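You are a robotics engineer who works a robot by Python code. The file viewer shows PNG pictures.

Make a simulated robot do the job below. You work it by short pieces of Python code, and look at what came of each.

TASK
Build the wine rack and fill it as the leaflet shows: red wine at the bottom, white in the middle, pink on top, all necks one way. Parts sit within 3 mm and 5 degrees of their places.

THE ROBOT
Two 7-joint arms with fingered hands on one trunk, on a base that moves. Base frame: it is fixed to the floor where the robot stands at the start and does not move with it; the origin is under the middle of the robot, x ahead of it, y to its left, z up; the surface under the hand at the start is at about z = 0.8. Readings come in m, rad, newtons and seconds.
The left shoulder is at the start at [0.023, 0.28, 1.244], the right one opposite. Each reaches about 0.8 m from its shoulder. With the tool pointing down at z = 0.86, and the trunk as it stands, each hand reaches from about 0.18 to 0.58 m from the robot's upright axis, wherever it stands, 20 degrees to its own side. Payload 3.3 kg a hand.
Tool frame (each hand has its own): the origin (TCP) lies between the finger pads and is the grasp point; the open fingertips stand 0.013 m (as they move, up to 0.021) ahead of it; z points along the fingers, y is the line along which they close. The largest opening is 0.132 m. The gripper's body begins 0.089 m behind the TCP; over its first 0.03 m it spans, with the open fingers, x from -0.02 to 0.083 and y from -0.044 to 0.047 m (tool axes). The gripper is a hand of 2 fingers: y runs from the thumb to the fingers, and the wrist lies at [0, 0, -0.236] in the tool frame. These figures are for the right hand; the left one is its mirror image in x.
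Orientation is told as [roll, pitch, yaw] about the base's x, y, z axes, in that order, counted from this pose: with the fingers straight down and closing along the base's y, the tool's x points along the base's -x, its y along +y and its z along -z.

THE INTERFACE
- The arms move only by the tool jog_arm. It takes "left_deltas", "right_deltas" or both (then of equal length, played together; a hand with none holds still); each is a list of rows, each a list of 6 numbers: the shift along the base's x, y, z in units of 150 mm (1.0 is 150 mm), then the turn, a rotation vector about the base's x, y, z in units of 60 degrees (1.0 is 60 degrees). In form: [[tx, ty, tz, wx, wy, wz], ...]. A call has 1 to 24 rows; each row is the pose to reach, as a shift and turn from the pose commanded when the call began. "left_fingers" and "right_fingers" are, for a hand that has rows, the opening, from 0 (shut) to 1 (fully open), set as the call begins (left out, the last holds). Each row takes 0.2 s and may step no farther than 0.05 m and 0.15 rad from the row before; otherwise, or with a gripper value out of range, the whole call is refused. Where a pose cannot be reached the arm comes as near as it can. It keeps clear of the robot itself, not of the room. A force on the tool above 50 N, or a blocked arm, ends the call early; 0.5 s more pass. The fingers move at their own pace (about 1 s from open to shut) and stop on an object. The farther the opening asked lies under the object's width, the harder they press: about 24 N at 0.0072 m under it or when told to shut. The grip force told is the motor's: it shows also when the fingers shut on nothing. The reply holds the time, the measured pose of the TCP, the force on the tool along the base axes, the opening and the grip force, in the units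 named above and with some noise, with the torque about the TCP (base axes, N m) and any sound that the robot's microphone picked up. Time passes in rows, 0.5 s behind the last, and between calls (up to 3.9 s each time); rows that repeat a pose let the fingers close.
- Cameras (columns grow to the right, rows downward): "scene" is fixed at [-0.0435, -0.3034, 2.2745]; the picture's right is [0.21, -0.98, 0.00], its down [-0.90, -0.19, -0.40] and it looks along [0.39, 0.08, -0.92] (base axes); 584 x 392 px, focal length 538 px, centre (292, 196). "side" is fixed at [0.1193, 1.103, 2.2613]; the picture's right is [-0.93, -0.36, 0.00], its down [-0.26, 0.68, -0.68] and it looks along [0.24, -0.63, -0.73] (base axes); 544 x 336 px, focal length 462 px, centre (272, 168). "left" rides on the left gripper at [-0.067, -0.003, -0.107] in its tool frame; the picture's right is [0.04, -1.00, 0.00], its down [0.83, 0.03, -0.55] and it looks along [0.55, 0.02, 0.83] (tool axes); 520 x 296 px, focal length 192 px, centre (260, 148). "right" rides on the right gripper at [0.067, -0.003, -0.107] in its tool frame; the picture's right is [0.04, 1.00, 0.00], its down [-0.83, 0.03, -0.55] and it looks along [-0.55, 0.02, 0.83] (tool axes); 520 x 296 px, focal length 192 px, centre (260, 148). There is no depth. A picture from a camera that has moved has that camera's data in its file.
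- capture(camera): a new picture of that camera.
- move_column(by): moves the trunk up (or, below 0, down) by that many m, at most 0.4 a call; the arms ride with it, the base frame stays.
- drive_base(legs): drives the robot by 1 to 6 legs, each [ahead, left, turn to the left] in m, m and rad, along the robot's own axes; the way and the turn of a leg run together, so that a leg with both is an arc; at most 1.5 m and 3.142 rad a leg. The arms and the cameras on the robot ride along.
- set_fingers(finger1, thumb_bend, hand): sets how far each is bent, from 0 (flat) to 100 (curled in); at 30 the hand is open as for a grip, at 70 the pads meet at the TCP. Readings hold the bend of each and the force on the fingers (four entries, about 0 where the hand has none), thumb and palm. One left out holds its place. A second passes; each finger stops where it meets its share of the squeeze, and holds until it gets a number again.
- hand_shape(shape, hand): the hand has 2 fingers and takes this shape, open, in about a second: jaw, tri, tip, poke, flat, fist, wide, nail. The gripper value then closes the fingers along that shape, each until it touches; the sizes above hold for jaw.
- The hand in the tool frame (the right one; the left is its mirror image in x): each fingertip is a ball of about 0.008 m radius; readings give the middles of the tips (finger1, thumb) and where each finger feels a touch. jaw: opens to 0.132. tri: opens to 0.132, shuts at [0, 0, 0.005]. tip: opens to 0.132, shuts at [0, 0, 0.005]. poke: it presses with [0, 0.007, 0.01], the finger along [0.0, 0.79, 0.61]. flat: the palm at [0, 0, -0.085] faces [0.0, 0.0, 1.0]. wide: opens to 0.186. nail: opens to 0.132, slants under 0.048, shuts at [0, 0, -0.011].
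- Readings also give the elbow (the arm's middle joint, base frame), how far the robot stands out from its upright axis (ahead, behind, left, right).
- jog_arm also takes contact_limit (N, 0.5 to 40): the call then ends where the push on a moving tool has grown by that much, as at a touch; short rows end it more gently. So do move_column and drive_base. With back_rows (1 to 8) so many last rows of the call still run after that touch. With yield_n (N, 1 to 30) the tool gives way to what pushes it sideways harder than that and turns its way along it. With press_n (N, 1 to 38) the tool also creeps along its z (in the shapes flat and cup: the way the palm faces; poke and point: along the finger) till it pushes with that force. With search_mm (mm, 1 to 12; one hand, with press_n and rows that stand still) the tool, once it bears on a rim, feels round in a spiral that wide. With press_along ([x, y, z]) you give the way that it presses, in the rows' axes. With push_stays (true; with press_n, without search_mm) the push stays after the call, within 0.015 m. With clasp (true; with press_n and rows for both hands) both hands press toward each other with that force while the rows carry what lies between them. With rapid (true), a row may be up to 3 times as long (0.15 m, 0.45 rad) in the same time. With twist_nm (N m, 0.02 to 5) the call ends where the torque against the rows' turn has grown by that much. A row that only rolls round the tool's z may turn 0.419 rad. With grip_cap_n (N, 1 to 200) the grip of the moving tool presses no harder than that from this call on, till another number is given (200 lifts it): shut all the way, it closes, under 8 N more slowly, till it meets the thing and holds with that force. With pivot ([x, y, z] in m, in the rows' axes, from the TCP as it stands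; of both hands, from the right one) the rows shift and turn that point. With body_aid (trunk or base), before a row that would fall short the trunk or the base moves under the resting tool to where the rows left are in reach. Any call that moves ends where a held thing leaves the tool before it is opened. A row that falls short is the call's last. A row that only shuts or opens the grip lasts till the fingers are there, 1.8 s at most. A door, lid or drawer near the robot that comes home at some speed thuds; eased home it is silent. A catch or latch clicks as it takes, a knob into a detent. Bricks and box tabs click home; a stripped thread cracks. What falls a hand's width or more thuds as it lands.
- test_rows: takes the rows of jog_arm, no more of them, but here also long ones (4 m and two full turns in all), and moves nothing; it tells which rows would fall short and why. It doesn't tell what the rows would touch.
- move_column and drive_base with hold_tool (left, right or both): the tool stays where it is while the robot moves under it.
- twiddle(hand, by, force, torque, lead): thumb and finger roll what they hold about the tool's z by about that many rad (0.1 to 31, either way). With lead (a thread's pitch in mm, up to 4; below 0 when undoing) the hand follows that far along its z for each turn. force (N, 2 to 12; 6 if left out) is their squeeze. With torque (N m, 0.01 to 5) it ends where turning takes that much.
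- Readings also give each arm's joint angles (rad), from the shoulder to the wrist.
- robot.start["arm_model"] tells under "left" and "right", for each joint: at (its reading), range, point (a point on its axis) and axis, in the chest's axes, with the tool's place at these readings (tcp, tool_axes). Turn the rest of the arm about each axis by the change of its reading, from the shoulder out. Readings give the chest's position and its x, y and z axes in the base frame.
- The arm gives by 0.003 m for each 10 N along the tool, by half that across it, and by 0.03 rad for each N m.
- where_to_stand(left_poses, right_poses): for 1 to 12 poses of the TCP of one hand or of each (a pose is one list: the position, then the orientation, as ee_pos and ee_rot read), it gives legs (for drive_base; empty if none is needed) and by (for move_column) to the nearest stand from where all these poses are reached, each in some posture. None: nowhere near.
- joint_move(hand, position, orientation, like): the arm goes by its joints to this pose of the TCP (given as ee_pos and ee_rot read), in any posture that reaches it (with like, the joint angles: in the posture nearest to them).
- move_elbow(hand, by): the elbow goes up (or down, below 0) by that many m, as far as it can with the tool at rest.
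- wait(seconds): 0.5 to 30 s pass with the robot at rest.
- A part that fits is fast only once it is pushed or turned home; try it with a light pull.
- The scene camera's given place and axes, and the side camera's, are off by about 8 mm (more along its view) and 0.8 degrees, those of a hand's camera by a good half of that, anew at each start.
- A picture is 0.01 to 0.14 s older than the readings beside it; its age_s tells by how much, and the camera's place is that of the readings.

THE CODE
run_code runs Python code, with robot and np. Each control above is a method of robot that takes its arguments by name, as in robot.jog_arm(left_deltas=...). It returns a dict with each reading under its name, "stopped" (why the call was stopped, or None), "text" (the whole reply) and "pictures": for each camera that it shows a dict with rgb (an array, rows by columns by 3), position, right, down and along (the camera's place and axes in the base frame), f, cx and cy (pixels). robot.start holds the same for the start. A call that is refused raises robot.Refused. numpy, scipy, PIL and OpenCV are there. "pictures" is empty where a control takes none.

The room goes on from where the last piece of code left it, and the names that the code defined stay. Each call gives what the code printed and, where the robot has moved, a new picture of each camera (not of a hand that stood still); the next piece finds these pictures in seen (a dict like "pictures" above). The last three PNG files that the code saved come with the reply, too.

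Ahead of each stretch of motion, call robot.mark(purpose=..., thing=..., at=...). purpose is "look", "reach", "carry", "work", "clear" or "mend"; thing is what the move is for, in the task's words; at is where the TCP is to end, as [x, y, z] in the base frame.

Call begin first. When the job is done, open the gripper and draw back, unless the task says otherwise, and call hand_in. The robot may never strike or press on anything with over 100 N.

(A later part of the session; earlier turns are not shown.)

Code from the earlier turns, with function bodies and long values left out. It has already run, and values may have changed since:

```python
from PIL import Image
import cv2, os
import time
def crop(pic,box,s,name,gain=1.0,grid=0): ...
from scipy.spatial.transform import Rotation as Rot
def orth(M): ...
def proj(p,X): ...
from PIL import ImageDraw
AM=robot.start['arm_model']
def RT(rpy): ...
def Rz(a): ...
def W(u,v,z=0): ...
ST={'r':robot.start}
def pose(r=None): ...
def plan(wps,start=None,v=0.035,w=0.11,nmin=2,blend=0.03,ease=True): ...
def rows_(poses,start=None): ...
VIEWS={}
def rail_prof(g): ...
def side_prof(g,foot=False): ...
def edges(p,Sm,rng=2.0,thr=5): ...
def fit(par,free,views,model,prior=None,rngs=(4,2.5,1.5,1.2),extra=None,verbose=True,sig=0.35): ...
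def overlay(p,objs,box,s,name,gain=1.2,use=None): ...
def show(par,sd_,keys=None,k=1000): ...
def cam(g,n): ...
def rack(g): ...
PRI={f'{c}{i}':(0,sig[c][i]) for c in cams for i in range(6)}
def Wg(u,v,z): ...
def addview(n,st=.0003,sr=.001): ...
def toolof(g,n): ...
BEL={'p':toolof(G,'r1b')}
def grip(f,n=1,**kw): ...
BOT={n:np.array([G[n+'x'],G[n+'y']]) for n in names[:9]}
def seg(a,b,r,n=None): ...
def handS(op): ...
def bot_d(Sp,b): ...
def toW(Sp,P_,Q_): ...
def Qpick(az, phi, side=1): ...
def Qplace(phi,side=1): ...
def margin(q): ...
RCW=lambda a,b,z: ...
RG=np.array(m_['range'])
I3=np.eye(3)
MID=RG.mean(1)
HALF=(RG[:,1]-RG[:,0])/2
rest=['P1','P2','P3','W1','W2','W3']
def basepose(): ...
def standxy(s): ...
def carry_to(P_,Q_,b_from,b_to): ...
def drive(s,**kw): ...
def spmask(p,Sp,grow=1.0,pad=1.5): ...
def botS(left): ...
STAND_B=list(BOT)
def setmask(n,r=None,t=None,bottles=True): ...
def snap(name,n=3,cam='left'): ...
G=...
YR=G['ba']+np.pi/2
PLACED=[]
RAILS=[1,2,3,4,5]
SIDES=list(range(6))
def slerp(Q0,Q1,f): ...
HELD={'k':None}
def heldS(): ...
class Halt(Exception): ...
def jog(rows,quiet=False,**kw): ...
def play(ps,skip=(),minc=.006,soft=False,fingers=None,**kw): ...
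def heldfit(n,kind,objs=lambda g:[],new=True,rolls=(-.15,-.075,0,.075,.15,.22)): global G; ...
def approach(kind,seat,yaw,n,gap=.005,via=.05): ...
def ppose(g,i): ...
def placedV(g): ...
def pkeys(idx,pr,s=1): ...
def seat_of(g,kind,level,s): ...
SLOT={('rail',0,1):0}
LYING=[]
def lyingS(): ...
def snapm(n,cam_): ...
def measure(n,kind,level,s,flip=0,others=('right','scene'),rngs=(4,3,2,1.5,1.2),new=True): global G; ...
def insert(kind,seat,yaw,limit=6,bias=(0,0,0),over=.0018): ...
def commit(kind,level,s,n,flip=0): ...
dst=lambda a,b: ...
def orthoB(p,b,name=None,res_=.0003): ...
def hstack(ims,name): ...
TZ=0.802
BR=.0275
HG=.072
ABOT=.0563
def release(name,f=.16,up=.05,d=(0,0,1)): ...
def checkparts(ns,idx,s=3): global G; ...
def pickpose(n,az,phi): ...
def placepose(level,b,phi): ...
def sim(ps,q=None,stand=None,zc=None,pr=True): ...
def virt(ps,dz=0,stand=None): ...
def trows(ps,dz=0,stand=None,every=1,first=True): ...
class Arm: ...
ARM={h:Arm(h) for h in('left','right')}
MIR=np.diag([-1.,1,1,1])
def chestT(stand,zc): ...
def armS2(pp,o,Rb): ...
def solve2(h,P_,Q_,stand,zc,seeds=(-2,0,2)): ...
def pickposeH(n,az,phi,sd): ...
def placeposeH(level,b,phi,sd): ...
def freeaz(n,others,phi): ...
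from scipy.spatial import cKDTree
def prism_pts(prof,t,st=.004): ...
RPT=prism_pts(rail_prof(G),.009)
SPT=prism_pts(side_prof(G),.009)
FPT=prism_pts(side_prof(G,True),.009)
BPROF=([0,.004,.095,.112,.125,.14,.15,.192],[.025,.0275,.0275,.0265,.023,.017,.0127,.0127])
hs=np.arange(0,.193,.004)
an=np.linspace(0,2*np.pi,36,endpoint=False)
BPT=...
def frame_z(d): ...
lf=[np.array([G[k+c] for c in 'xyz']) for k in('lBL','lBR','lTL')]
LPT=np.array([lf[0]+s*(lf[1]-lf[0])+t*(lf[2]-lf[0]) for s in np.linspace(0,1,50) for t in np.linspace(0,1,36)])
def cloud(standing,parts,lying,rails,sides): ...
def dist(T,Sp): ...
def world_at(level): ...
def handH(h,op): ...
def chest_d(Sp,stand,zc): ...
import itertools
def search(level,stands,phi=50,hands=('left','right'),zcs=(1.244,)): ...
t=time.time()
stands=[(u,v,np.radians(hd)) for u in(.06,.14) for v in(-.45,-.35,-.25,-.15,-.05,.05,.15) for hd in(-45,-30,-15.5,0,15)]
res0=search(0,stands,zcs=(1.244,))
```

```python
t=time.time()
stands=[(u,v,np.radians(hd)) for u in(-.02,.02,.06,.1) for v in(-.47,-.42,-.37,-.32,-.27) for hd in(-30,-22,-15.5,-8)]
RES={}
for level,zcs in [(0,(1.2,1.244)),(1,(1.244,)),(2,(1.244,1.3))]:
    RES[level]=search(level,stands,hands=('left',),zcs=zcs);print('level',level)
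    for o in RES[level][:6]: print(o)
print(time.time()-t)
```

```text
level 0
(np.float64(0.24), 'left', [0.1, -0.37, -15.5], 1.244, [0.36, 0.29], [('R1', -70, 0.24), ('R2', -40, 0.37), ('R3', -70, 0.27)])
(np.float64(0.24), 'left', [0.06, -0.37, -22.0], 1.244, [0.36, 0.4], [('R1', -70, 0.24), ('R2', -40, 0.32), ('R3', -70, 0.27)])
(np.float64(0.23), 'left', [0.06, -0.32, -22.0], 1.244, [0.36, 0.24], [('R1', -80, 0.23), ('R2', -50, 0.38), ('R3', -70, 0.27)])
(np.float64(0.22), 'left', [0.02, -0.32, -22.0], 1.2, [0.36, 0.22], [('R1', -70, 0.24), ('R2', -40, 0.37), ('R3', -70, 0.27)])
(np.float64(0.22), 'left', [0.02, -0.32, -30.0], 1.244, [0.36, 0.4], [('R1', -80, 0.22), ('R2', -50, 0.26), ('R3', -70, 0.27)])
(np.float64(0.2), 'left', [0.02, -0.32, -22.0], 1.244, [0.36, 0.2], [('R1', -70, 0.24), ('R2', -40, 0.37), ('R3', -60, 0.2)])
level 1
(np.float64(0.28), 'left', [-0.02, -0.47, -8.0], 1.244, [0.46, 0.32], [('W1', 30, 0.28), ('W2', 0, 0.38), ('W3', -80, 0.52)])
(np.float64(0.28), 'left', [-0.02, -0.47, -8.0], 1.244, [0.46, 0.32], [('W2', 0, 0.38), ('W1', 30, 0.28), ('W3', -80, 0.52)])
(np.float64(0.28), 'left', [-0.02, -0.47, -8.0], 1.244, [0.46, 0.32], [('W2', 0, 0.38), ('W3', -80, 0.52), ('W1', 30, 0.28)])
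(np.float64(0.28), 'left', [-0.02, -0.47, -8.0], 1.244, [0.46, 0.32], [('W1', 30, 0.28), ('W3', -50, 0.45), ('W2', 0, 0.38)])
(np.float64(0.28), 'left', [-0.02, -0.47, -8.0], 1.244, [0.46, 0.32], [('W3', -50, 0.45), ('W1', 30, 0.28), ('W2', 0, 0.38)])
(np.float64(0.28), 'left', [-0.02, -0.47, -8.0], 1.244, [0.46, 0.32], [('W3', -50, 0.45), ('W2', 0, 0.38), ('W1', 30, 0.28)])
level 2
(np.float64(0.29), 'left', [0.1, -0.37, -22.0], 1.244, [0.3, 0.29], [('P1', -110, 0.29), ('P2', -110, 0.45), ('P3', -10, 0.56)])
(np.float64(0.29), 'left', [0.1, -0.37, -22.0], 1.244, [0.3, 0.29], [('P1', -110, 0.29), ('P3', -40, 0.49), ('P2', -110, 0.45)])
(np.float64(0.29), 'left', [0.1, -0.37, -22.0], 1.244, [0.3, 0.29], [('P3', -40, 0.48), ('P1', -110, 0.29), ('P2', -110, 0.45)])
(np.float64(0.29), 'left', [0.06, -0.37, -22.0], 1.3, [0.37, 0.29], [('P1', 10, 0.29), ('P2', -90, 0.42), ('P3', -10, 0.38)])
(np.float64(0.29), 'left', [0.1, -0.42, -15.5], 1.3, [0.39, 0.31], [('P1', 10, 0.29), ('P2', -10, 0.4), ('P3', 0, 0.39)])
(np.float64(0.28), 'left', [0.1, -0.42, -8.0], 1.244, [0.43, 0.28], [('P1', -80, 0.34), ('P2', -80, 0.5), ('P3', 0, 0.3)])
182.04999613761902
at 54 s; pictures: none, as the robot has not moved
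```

```python
SD0=(0.08,-0.35,np.radians(-19));PHI=50
def world(skip=()): return cloud([n for n in STAND_B if n not in skip],[ppose(G,i) for i in range(len(PLACED))],LYING,RAILS,SIDES)
def bottleS(phi):
    ax_=np.array([np.sin(np.radians(phi)),0,-np.cos(np.radians(phi))]);c=np.array([0,0,.005])
    return np.r_[seg(c+ax_*(.02-HG),c+ax_*(.105-HG),.031,8),seg(c+ax_*(.125-HG),c+ax_*(.183-HG),.017,6)]
def room(ps,op,skip=(),held=None,sub=2):
    T=world(skip);Sp=handS(op) if held is None else np.r_[handS(op),held];out=[]
    for (P0,Q0),(P1,Q1) in zip(ps[:-1],ps[1:]):
        out.append(min(dist(T,toW(Sp,P0+(P1-P0)*f,slerp(Q0,Q1,f))) for f in np.arange(1,sub+1)/sub))
    return np.round(np.array(out)*1000).astype(int)
def sim2(ps,stand,zc,q=None,skip=()):
    o,Rb=chestT(stand,zc);T=world(skip);out=[]
    if q is None: q=solve2('left',*ps[0],stand,zc,seeds=(-1,0))[0]
    for P_,Q_ in ps:
        q,e,pp=ARM['left'].ik(Rb.T@(P_-o),Rb.T@Q_,q,n=15,k=.15);out.append(np.r_[q,e,dist(T,armS2(pp,o,Rb))])
    out=np.array(out);print('  q range',np.round(out[:,:7].min(0),1),np.round(out[:,:7].max(0),1),'err %.3f arm room %.3f'%(out[:,7].max(),out[:,8].min()));return out
def path_carry(Pp,Qp_,Pl,Ql,ztop=1.075,lift=.13):
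    d=Pl-Pp;d[2]=0
    return [(Pp+[0,0,lift],slerp(Qp_,Ql,.04)),(np.r_[(Pp+d*.18)[:2],ztop],slerp(Qp_,Ql,.3)),(np.r_[(Pp+d*.62)[:2],ztop],slerp(Qp_,Ql,.72)),(np.r_[Pl[:2],Pl[2]+.085],slerp(Qp_,Ql,.98)),(Pl+[0,0,.03],Ql)]
def path_reach(P_,Q_,Pp,Qp_,ztop=1.04,back=.07):
    pre=Pp-Qp_[:,2]*back;d=pre-P_;d[2]=0
    return [(np.r_[(P_+d*.25)[:2],ztop],slerp(Q_,Qp_,.3)),(np.r_[(P_+d*.92)[:2],ztop],slerp(Q_,Qp_,.92)),(pre+[0,0,.05],Qp_),(pre,Qp_)]
plan0=[('R1',-70,-.08),('R2',-45,0),('R3',-70,.08)]
done=[]
for i,(n,az,b_) in enumerate(plan0):
    Pp,Qp_=pickposeH(n,az,PHI,1);Pl,Ql=placeposeH(0,b_,PHI,1);done.append(n)
    print(n,'turn',np.degrees(Rot.from_matrix(Ql@Qp_.T).magnitude()))
    ps=plan(path_carry(Pp,Qp_,Pl,Ql),start=(Pp,Qp_),v=.04,w=.135,blend=.04);print(len(ps),room([(Pp,Qp_)]+ps,.055,done,bottleS(PHI)));sim2(ps,SD0,1.244,skip=done)
    lead=[(Pp-Qp_[:,2]*.07+[0,0,.115],Qp_),(Pp,Qp_)]
    print('  ',trows(lead+ps[1::2]+ps[-1:]+[(Pl,Ql)],0,SD0,first=False))
    if i<2:
        P2,Q2=pickposeH(plan0[i+1][0],plan0[i+1][1],PHI,1);st=(Pl-Ql[:,2]*.06,Ql)
        p2=plan(path_reach(*st,P2,Q2),start=st,v=.04,w=.135,blend=.04);print(' back',len(p2),room([st]+p2,.075,done));sim2(p2,SD0,1.244,skip=done)
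        print('  ',trows(lead+ps[3::4]+ps[-1:]+[(Pl,Ql)]+p2[1::2]+[(P2,Q2)],0,SD0,first=False))
```

```text
R1 turn 150.91570723143178
25 [-1 29 52 52 51 50 52 52 41 30 25 26 36 46 59 75 91 90 77 76 84 73 50 27 16]
  q range [ 1.  -0.2 -1.9  1.1 -1.2 -0.7 -1.8] [ 2.   1.4 -1.4  2.  -0.7  0.8 -0.9] err 0.000 arm room 0.068
   every row is in reach
 back 25 [ 50  61  77  83  89  96 101 107  93  75  56  39  25  14  11  13  23  40  56  46  35  29  39  39  36]
  q range [ 0.9 -0.2 -1.9  1.3 -1.2 -0.6 -1.4] [ 1.9  1.4 -1.3  2.1 -0.4  0.3 -0.3] err 0.000 arm room 0.058
   every row is in reach
R2 turn 168.2834153276934
27 [-1 28 57 60 53 47 44 38 35 29 21 16 16 20 28 41 57 75 84 86 91 80 76 72 50 27 16]
  q range [ 1.   0.1 -1.9  1.1 -1.1 -0.7 -1.9] [ 1.9  1.2 -1.3  1.9 -0.4  0.3 -0.4] err 0.000 arm room 0.060
   every row is in reach
 back 23 [ 46  55  69  86 103  97  89  75  62  50  39  30  23  18  17  18  23  32  37  32  40  39  36]
  q range [ 1.1  0.1 -1.9  1.2 -1.2 -0.7 -1.5] [ 1.9  1.2 -1.4  2.  -0.7  0.6 -0.7] err 0.000 arm room 0.072
   every row is in reach
R3 turn 150.91570723143178
25 [-1 28 44 47 52 54 52 52 53 56 60 65 71 76 78 82 86 88 82 81 82 73 49 26 15]
  q range [ 1.1  0.4 -1.9  1.1 -1.1 -0.7 -2.1] [ 1.9  1.1 -1.4  1.8 -0.6  0.5 -0.7] err 0.000 arm room 0.061
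   every row is in reach
at 54 s; pictures: scene, side
```

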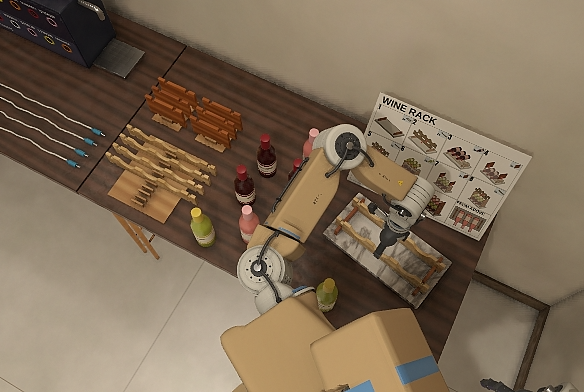

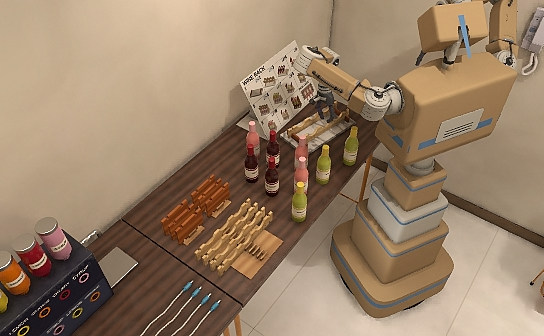

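```python
def drive_poses(s,P_,Q_,n=12):
    b=basepose();t=standxy(s);d=(Rz(b[2]).T@np.r_[t[:2]-b[:2],0])[:2];th=t[2]-b[2]
    Vf=lambda th:np.eye(2) if abs(th)<1e-4 else np.array([[np.sin(th),-(1-np.cos(th))],[1-np.cos(th),np.sin(th)]])/th
    a=np.linalg.solve(Vf(th),d);out=[]
    for f in np.linspace(0,1,n+1):
        dd=Rz(b[2])@np.r_[Vf(th*f)@(a*f),0];out.append(carry_to(P_,Q_,b,np.r_[b[:2]+dd[:2],b[2]+th*f]))
    return out
def heldSp():
    return None if HELD['k'] is None else heldS()
def safe_drive(s,minc=15):
    c=room(drive_poses(s,*pose()),ST['r']['left_width'],held=heldSp(),sub=1)
    Pr,Qr=np.array(ST['r']['right_ee_pos']),RT(ST['r']['right_ee_rot']);T=world();cr=min(dist(T,toW(handH('right',.132),*p)) for p in drive_poses(s,Pr,Qr))*1000
    print('drive room',c.min(),round(cr))
    if c.min()<minc or cr<minc: raise Halt('drive room')
    r=drive(s)
    if r['stopped']: raise Halt('drive stopped')
    return r
def move(wps,fingers=None,v=.04,w=.13,blend=.04,minc=8,skip=(),skip0=0,skip1=0,head=(),dry=False,**kw):
    st=BEL['p'];head=list(head);ps=head+plan(wps,start=head[-1] if head else st,v=v,w=w,blend=blend)
    op=ST['r']['left_width'] if fingers is None else max(fingers*.132,ST['r']['left_width']);c=room([st]+ps,op,skip,heldSp());print('rows',len(ps),'room',c)
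    if dry: print(robot.test_rows(left_deltas=rows_(ps[:24],st))['text']);return ps
    if c[skip0:len(c)-skip1].min(initial=99)<minc: raise Halt('room')
    return play(ps,fingers=fingers,minc=-1,**kw)
Pp,Qp_=pickposeH('R1',-70,PHI,1);pre=Pp-Qp_[:,2]*.07
robot.mark(purpose='reach',thing='first red bottle',at=Pp.tolist())
Ph,Qh=carry_to(pre+[0,0,.135],Qp_,standxy(SD0),basepose());P_,Q_=BEL['p'];print(Ph)
r=move([(P_+(Ph-P_)*[.3,.3,.85],slerp(Q_,Qh,.35)),(Ph,Qh)],fingers=.57,skip0=1)
r=safe_drive(SD0)
r=move([(pre,Qp_)],v=.03)
p=snap('b1a');crop(p,(0,0,520,296),2.7,'a.png',1.3,20);print(r['left_fingertips'])
```

```text
[ 0.6836 -0.2963  1.0572]
rows 11 room [ 34  46  75 107 136 122 101  88  80  73  71]
t 56.5  pos [ 0.6848 -0.2956  1.0573] rot [-0.4 50.2 83.7] F [-0.3, -0.7, 0.0] T [0.01, 0.03, 0.01] w 0.0751 ff 0.1 0.0 q [ 2.18  1.43 -2.16  1.14 -1.16  0.86 -0.99]
drive room 51 270
t 58.3  pos [0.5444 0.0073 1.055 ] rot [ -0.5  50.1 109.5] F [1.0, 0.6, -0.7] T [0.01, -0.01, -0.01] w 0.0751 ff 0.0 0.0 q [ 2.18  1.43 -2.16  1.15 -1.15  0.86 -0.98]
base off [ 0.0011 -0.0017  0.0046]
rows 6 room [64 51 41 38 38 34]
t 60.5  pos [0.5438 0.0057 0.9235] rot [ -0.5  50.1 109.5] F [-0.5, 0.0, 0.2] T [0.01, -0.03, -0.02] w 0.0751 ff 0.0 0.0 q [ 1.57  1.4  -2.13  1.15 -0.37  0.93 -0.69]
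[[0.0002, 0.0454, 0.0046], [0.0004, -0.0462, 0.0053]]
at 61 s; pictures: scene, right, left, side, a.png
```

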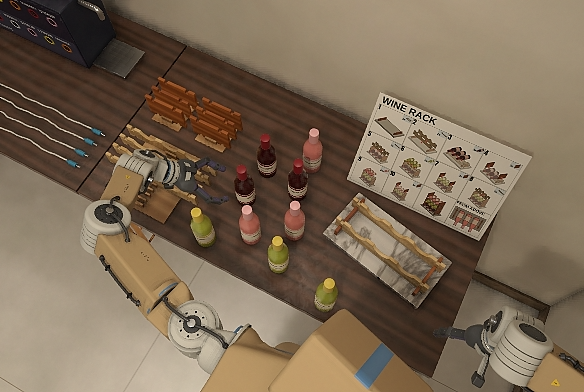

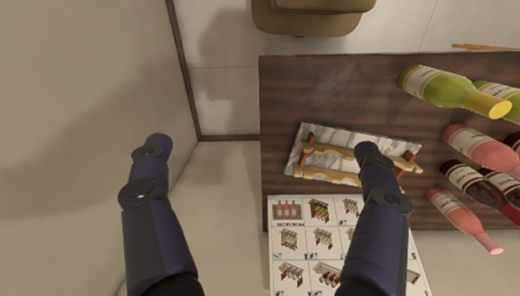

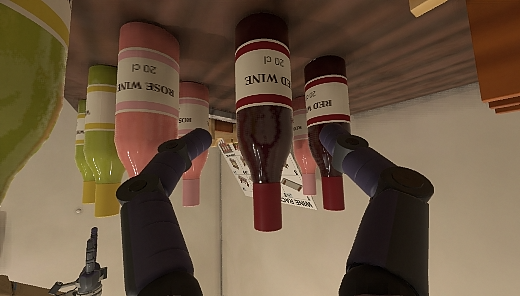

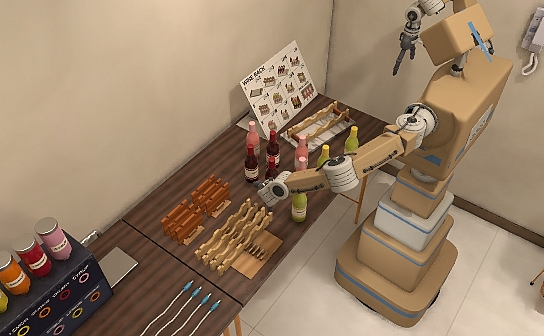

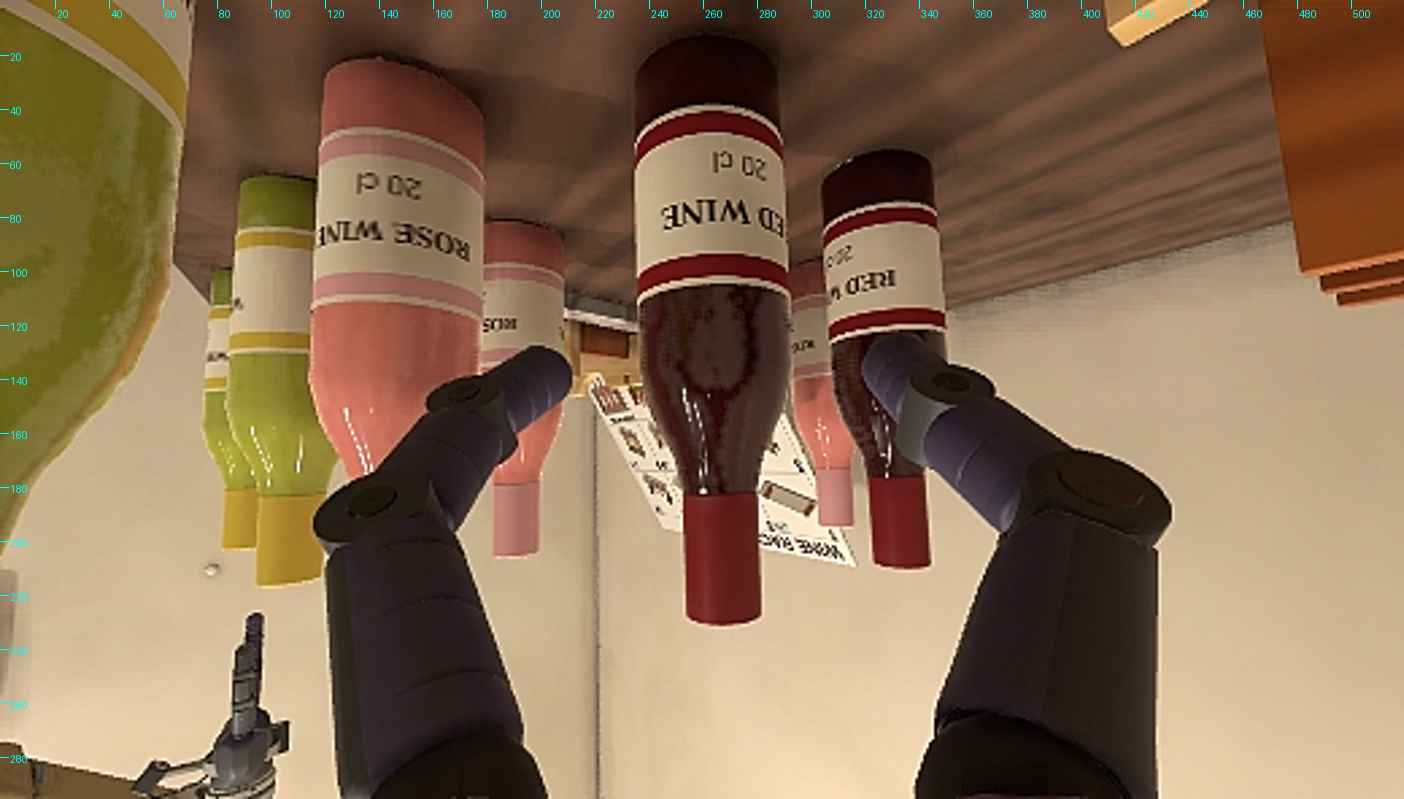

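```python
BD=dict(R=.0275,Rl=.0278,Rc=.0127,l0=.026,l1=.086,c0=.150,L=.192)
def bfeat():
    F=[]
    for s in(1,-1):
        F+=[('s','R',h,s) for h in np.r_[np.arange(.008,.023,.003),np.arange(.09,.099,.003)]]+[('s','Rl',h,s) for h in np.arange(.03,.084,.003)]+[('s','Rc',h,s) for h in np.arange(.154,.19,.003)]
    for hk,rk,n in[('l0','Rl',21),('l1','Rl',21),('c0','Rc',11),('L','Rc',11)]: F+=[('c',rk,hk,a) for a in np.linspace(-1.05,1.05,n)]
    return F
BF=bfeat()
def bpts(c,o,d,B,F=BF):
    v=c['position']-o;v=v-d*(v@d);rho=np.linalg.norm(v);e1=v/rho;e2=np.cross(d,e1);X=[];T=[]
    for t,rk,h,a in F:
        r=B[rk]
        if t=='s': an=a*np.arccos(r/rho);X.append(o+d*h+r*(e1*np.cos(an)+e2*np.sin(an)));T.append(d)
        else: X.append(o+d*B[h]+r*(e1*np.cos(a)+e2*np.sin(a)));T.append(-e1*np.sin(a)+e2*np.cos(a))
    return np.array(X),np.array(T)
def bfit(par,free,items,prior,rngs=(5,3,2,1.3),verbose=True):
    """items: list of (view, fn(par)->(camera,o,d), extra mask or None)"""
    par=dict(par);ref=np.array([prior[k][0] for k in free]);sg=np.array([prior[k][1] for k in free])
    for rng in rngs:
        data=[]
        for n,fn,em in items:
            c,o,d=fn(par);X,T=bpts(c,o,d,par);u=proj(c,X);t=proj(c,X+T*1e-4)-u;t/=np.linalg.norm(t,axis=1)[:,None];H,Wd=c['rgb'].shape[:2]
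            ok=(u[:,0]>5)&(u[:,0]<Wd-5)&(u[:,1]>5)&(u[:,1]<H-5)&((X-c['position'])@c['along']>.03);M=VIEWS[n]['mask'] if em is None else em
            ok[ok]&=M[u[ok,1].astype(int),u[ok,0].astype(int)]==0
            Sm=np.c_[np.arange(len(u)),np.zeros((len(u),3)),u,-t[:,1],t[:,0]][ok];Sm,off,w=edges(c,Sm,rng)
            if len(Sm): data.append((fn,[BF[int(i)] for i in Sm[:,0]],Sm[:,4:6]+Sm[:,6:8]*off[:,None],Sm[:,6:8],w))
        def resid(x):
            q=dict(par);q.update(zip(free,x));r=[]
            for fn,F,tg,nr,w in data:
                c,o,d=fn(q);r.append(((proj(c,bpts(c,o,d,q,F)[0])-tg)*nr).sum(1))
            return np.concatenate(r)
        x=np.array([par[k] for k in free]);w0=np.concatenate([d[4] for d in data]);cs=max(.35,rng*.25)
        r0=resid(x);J=np.array([(resid(x+np.eye(len(x))[k]*1e-6)-r0)/1e-6 for k in range(len(x))]).T;dx=np.zeros(len(x))
        for _ in range(12):
            rr=r0+J@dx;w=w0/.45/np.sqrt(1+(rr/cs)**2);A_=np.r_[J*w[:,None],np.diag(1/sg)];dx=-np.linalg.lstsq(A_,np.r_[r0*w,(x-ref)/sg],rcond=None)[0]
        x=x+dx;par.update(zip(free,x))
    r=resid(x);bfit.q=(len(r),float(np.median(abs(r))),float((abs(r)<.6).mean()))
    if verbose: print('points %d, median %.2f px, inliers %.2f'%bfit.q)
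    return par,dict(zip(free,np.sqrt(np.diag(np.linalg.inv(A_.T@A_)))))
def boverlay(c,ods,box,s,name,gain=1.4,objs=None):
    if objs is None: crop(c,box,s,name,gain,20)
    else: overlay(c,objs,box,s,name,gain)
    im=Image.open(name);dr=ImageDraw.Draw(im)
    for o,d in ods:
        for u in proj(c,bpts(c,o,d,G)[0]):
            x,y=(u[0]-box[0])*s,(u[1]-box[1])*s;dr.ellipse([x-1,y-1,x+1,y+1],fill=(0,255,0))
    im.save(name)
G.update(BD);UP=np.array([0,0,1.]);G['tz']=TZ
def standing(n,v): return lambda g:(cam(g,v),np.array([g[n+'x'],g[n+'y'],g['tz']]),UP)
ks=addview('b1a',.001,.002);pr=dict(PRI);pr.update({k:(G[k],.003) for k in BD});pr.update({k:(G[k],.0012) for k in('R1x','R1y','P1x','P1y','R2x','R2y')})
g,sd_=bfit(G,ks+list(BD)+['R1x','R1y','P1x','P1y','R2x','R2y'],[('b1a',standing(n,'b1a'),None) for n in('R1','P1','R2')],pr);show(g,sd_)
print([round((g[k]-G[k])*1000,1) for k in ['R1x','R1y','P1x','P1y','R2x','R2y']])
G0=G;G=g;boverlay(cam(g,'b1a'),[standing(n,'b1a')(g)[1:] for n in('R1','P1','R2')],(100,0,380,250),4.5,'a.png');G=G0
```

```text
points 372, median 0.14 px, inliers 0.94
b1a_0=0.08(0.63)  b1a_1=-0.43(0.83)  b1a_2=0.17(0.86)  b1a_3=0.11(1.19)  b1a_4=0.34(1.83)  b1a_5=2.67(0.60)  R=27.09(0.15)  Rl=27.51(0.14)  Rc=12.94(0.09)  l0=26.34(0.98)  l1=86.15(0.87)  c0=152.49(0.86)  L=193.04(0.90)  R1x=563.60(0.59)  R1y=-48.79(0.61)  P1x=454.72(0.71)  P1y=-91.14(0.72)  R2x=668.95(0.83)  R2y=-88.05(0.72)
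[np.float64(-0.8), np.float64(-0.2), np.float64(0.1), np.float64(0.3), np.float64(0.5), np.float64(0.1)]
at 61 s; pictures: a.png
```

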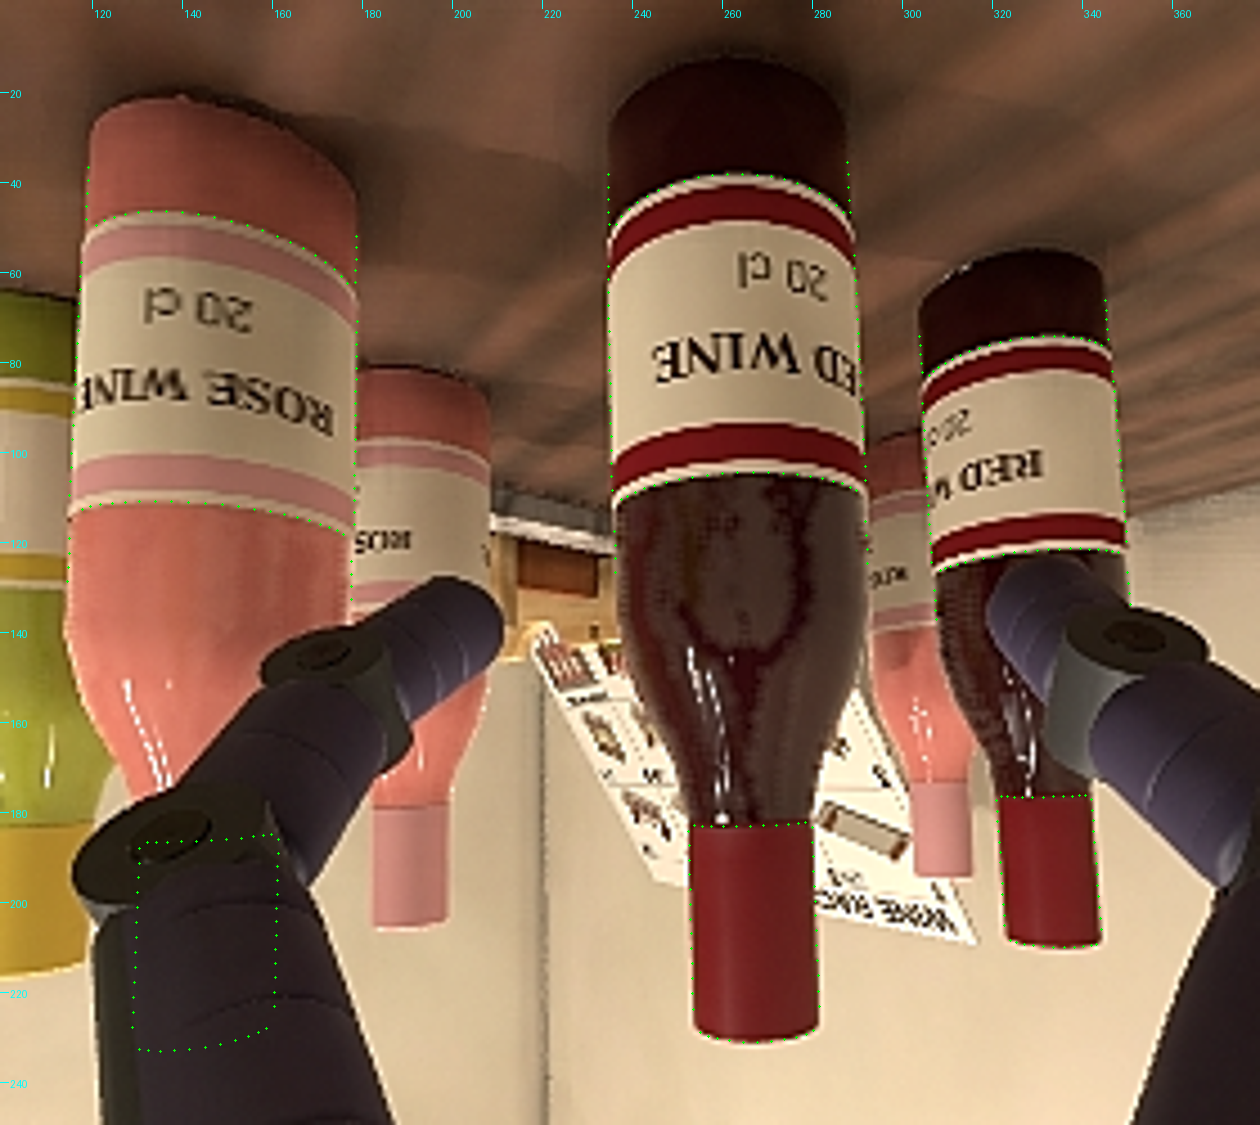

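```python
G=g;BOT['R1']=np.array([G['R1x'],G['R1y']]);BR=.0271;LC=(G['l0']+G['l1'])/2
def pickposeH(n,az,phi,sd=1):
    Q_=Qpick(np.radians(az),np.radians(phi),sd);return np.r_[BOT[n],TZ+HG]-Q_[:,2]*.003,Q_
BK=['kx','ky','kz','kt','ks']
def inhand(g,v):
    P_,Q_=toolof(g,v);ph=np.radians(HELD['phi'])+g['kt'];d=Q_@(np.array([np.sin(ph),g['ks'],-np.cos(ph)])/np.sqrt(1+g['ks']**2))
    return cam(g,v),P_+Q_@[g['kx'],g['ky'],g['kz']]-d*HG,d
def bheld(v,new=True):
    global G
    if new: snap(v)
    addview(v);pr={k:(G[k],s) for k,s in zip(BK,[.004,.003,.004,.1,.05])}
    G,sd_=bfit(G,BK,[(v,lambda g:inhand(g,v),None)],pr,rngs=(6,4,3,2,1.3));show(G,sd_)
def grab_bottle(n,az,phi,name):
    Pp,Qp_=pickposeH(n,az,phi)
    r=move([(Pp-Qp_[:,2]*.035,Qp_),(Pp,Qp_)],v=.02,blend=.01,skip=(n,))
    r=grip(0.0);print(r.get('left_touch'),r['left_fingertips'])
    STAND_B.remove(n);HELD.update(k='bottle',S=bottleS(phi),phi=phi);G.update(kx=0.,ky=0.,kz=.003,kt=0.,ks=0.)
    return r
BEL['p']=toolof(G,'b1a')
r=grab_bottle('R1',-70,PHI,'first red bottle')
Pl,Ql=placeposeH(0,-.08,PHI,1);robot.mark(purpose='carry',thing='first red bottle',at=Pl.tolist())
P_,Q_=BEL['p'];r=play([(P_+[0,0,z],Q_) for z in(.005,.018,.04,.06,.07)],minc=-1)
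bheld('b1b');boverlay(cam(G,'b1b'),[inhand(G,'b1b')[1:]],(120,0,400,296),3.5,'a.png');print(r.get('left_touch'))
```

```text
rows 6 room [35 37 40 33 26 23]
t 62.2  pos [ 0.5619 -0.047   0.876 ] rot [  0.7  49.6 110.8] F [0.2, 0.1, 0.3] T [0.0, -0.04, -0.01] w 0.0751 ff 0.0 0.0 q [ 1.32  1.25 -2.02  1.12 -0.15  0.82 -0.53]
t 63.7  pos [ 0.5624 -0.0471  0.876 ] rot [  0.7  49.6 110.6] F [1.0, -0.1, 0.4] T [0.02, -0.01, -0.05] w 0.0488 ff 17.6 18.6 q [ 1.32  1.25 -2.02  1.12 -0.15  0.82 -0.53]
[[0.0001, 0.0268, 0.0049], [-0.0007, -0.028, 0.0037]] [[0.0005, 0.0318, 0.0043], [0.0002, -0.0329, 0.0055]]
t 65.2  pos [ 0.5623 -0.0467  0.9477] rot [  0.5  49.5 110.6] F [0.2, 0.7, -3.8] T [-0.02, 0.01, 0.0] w 0.0488 ff 23.2 23.1 q [ 1.64  1.37 -2.05  1.29 -0.49  0.77 -0.63]
points 101, median 0.14 px, inliers 0.90
kx=-0.61(0.06)  ky=-0.26(0.05)  kz=2.89(0.09)  kt=-26.83(1.84)  ks=11.08(0.98)
[[-0.0001, 0.0268, 0.0054], [0.0001, -0.0276, 0.004]]
at 65 s; pictures: scene, left, side, a.png
```

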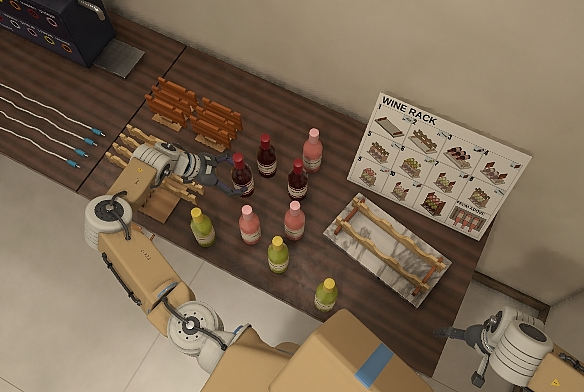

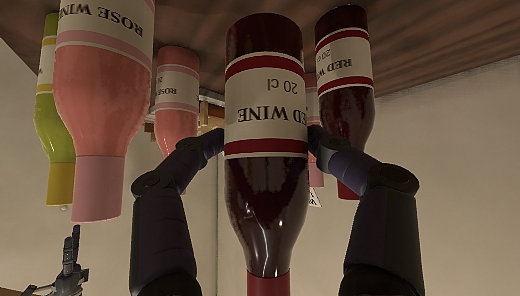

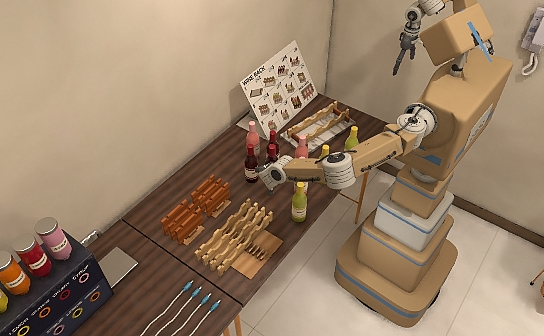

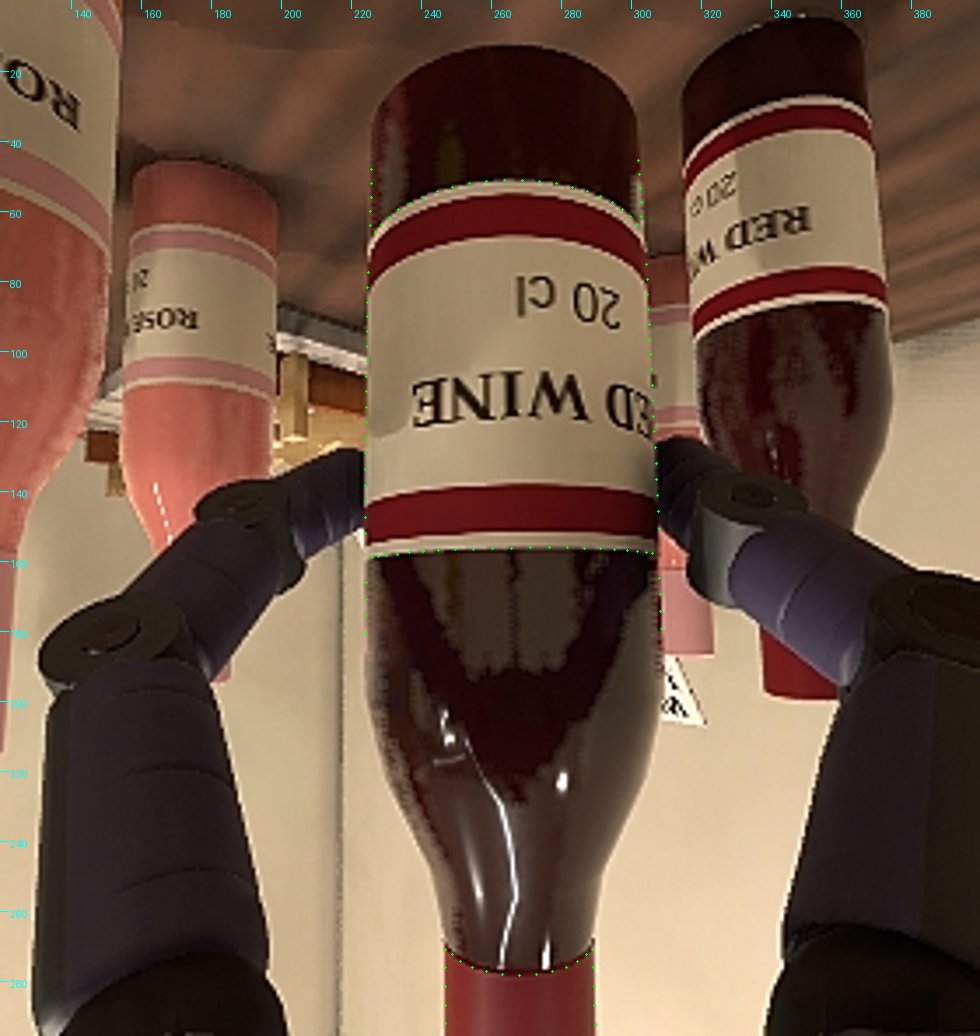

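```python
def cradle(g,level,b):
    """foot middle and direction of a bottle lying in the cradles at b, its label centred between the rails"""
    N=[]
    for a in(1,-1):
        k,o,R=ppose(g,SLOT[('rail',level,a)]);N.append(o+R@[b*np.sign(R[:,0]@Rz(g['ba'])[:,1]),0,.030+BR])
    d=N[1]-N[0];d[2]=0;d/=np.linalg.norm(d);return (N[0]+N[1])/2-d*LC,d
def tcp_bottle(level,b):
    o,d=cradle(G,level,b);ph=np.radians(HELD['phi'])+G['kt'];dt=np.array([np.sin(ph),G['ks'],-np.cos(ph)]);dt/=np.linalg.norm(dt)
    yt=np.array([0,1.,0])-dt*dt[1];yt/=np.linalg.norm(yt);yw=Qplace(ph,1)[:,1];yw=yw-d*(yw@d);yw/=np.linalg.norm(yw)
    Q_=np.array([d,yw,np.cross(d,yw)]).T@np.array([dt,yt,np.cross(dt,yt)])
    return o+d*HG-Q_@[G['kx'],G['ky'],G['kz']],Q_
def carry_bottle(level,b,ztop=1.09,hover=.025,f=(.18,.62),fr=(.3,.72),dry=False,v=.043,w=.14):
    P_,Q_=BEL['p'];Pl,Ql=tcp_bottle(level,b);d=Pl-P_;d[2]=0
    wp=[(P_+[0,0,.065],slerp(Q_,Ql,.05)),(np.r_[(P_+d*f[0])[:2],ztop],slerp(Q_,Ql,fr[0])),(np.r_[(P_+d*f[1])[:2],ztop],slerp(Q_,Ql,fr[1])),(Pl+[0,0,hover+.06],slerp(Q_,Ql,.98)),(Pl+[0,0,hover],Ql)]
    return move(wp,v=v,w=w,dry=dry)
def bmeasure(v,level,b,new=True):
    global G
    if new: snap(v)
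    bheld(v,new=False);setmask(v);m0=VIEWS[v]['mask'].copy();c,o,d=inhand(G,v)
    VIEWS[v]['mask']=m0|spmask(c,np.r_[seg(o+d*.012,o+d*.11,.029,12),seg(o+d*.125,o+d*.186,.02,8)])|(spmask(c,lyingS()) if LYING else 0)
    ks=addview(v,.001,.0025);md=lambda g,n:(cam(g,n),rack(g)+placedV(g),None);pr=dict(PRI);pk=pkeys([SLOT['rail',level,a] for a in(1,-1)],pr,.6)
    G,sd_=fit(G,ks+pk,[v],md,pr,rngs=(4,3,2,1.2));show(G,sd_,ks);BEL['p']=toolof(G,v)
    c,o,d=inhand(G,v);o0,d0=cradle(G,level,b);Rr=Rz(G['ba'])
    print('bottle off (a,b,z mm) at the label',np.round(Rr.T@(o+d*LC-o0-d0*LC)*1000,2),'lean mrad',np.round(Rr.T@(d-d0)*1000,1))
    boverlay(c,[(o,d)],(60,0,460,296),3.3,'a.png',objs=md(G,v)[1])
r=carry_bottle(0,-.08)
bmeasure('b1c',0,-.08)
```

```text
rows 23 room [ 51  52  54  56  57  55  48  39  36  37  46  58  73  90 105  98  83  80  87  73  47  21  10]
t 70.3  pos [ 0.4391 -0.5405  0.9051] rot [ -0.6 -41.7 -27.3] F [-0.4, -0.2, -3.9] T [-0.02, -0.03, 0.03] w 0.0479 ff 23.9 24.0 q [ 1.63 -0.25 -2.05  1.41 -1.04 -0.61 -1.63]
points 103, median 0.16 px, inliers 0.88
kx=-0.47(0.06)  ky=0.05(0.05)  kz=3.84(0.10)  kt=10.41(2.05)  ks=6.62(0.99)
{'b1c': (1262, 0.16)}
b1c_0=-0.28(0.21)  b1c_1=0.11(0.21)  b1c_2=0.05(0.12)  b1c_3=-0.61(0.86)  b1c_4=-0.16(0.78)  b1c_5=0.74(0.38)
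bottle off (a,b,z mm) at the label [-0.65 -3.06 24.96] lean mrad [  0.8  -8.6 -38.2]
at 70 s; pictures: scene, left, side, a.png
```

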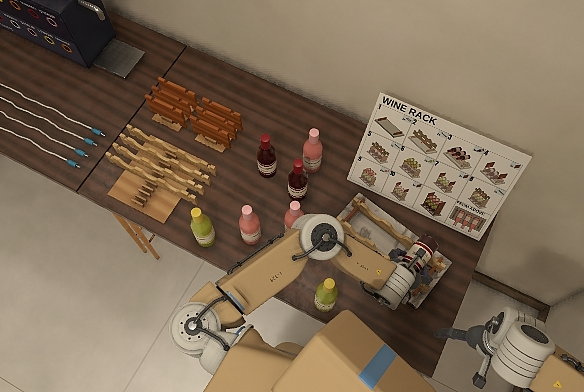

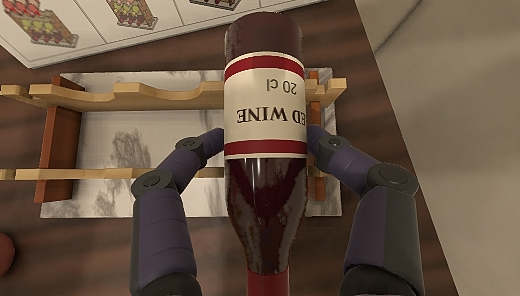

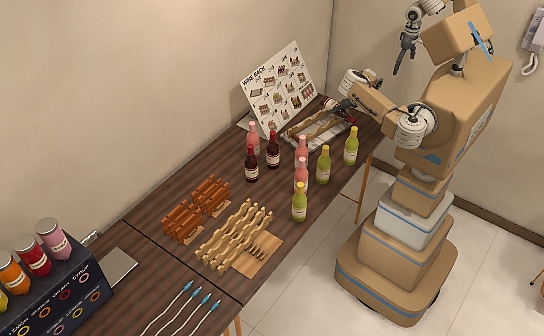

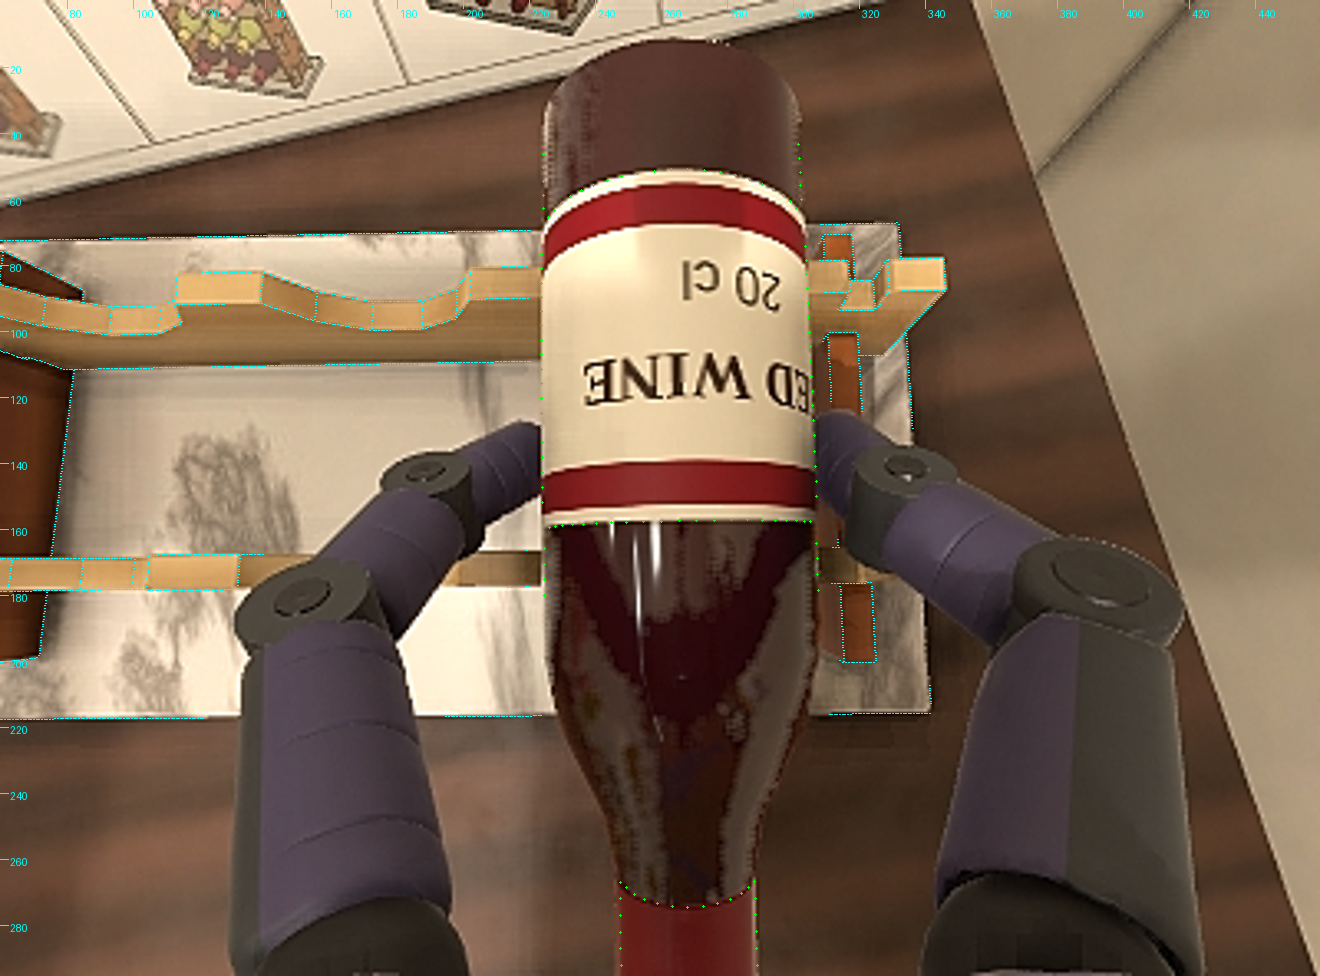

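```python
def set_bottle(level,b,over=.0015):
    P0,Q0=BEL['p'];Pl,Ql=tcp_bottle(level,b);h=P0[2]-Pl[2]
    zs=[h*.85,h*.62,h*.4,h*.22,.0025,.0008,-over/2,-over]
    ps=[(Pl+[0,0,zs[0]]+(P0-Pl)*[.4,.4,0],slerp(Q0,Ql,.6))]+[(Pl+[0,0,z],Ql) for z in zs[1:]]
    r=jog(rows_(ps,BEL['p']),contact_limit=6);BEL['p']=ps[-1] if not r['stopped'] else pose();return r
r=set_bottle(0,-.08)
bmeasure('b1d',0,-.08)
```

```text
t 72.0  pos [ 0.4418 -0.5366  0.8814] rot [  0.7 -39.9 -28.2] F [-1.0, -2.1, 1.2] T [-0.03, 0.02, 0.0] w 0.0479 ff 23.4 24.8 q [ 1.53 -0.23 -2.03  1.32 -1.01 -0.63 -1.76]
points 103, median 0.16 px, inliers 0.89
kx=-0.68(0.06)  ky=-0.10(0.05)  kz=3.22(0.10)  kt=5.65(2.18)  ks=6.41(0.93)
{'b1d': (1431, 0.19)}
b1d_0=-0.64(0.17)  b1d_1=1.06(0.16)  b1d_2=1.42(0.10)  b1d_3=-0.79(0.73)  b1d_4=1.35(0.65)  b1d_5=-0.10(0.31)
bottle off (a,b,z mm) at the label [-0.42  0.19  1.24] lean mrad [ 0.  -2.5 -1.5]
at 72 s; pictures: scene, left, side, a.png
```

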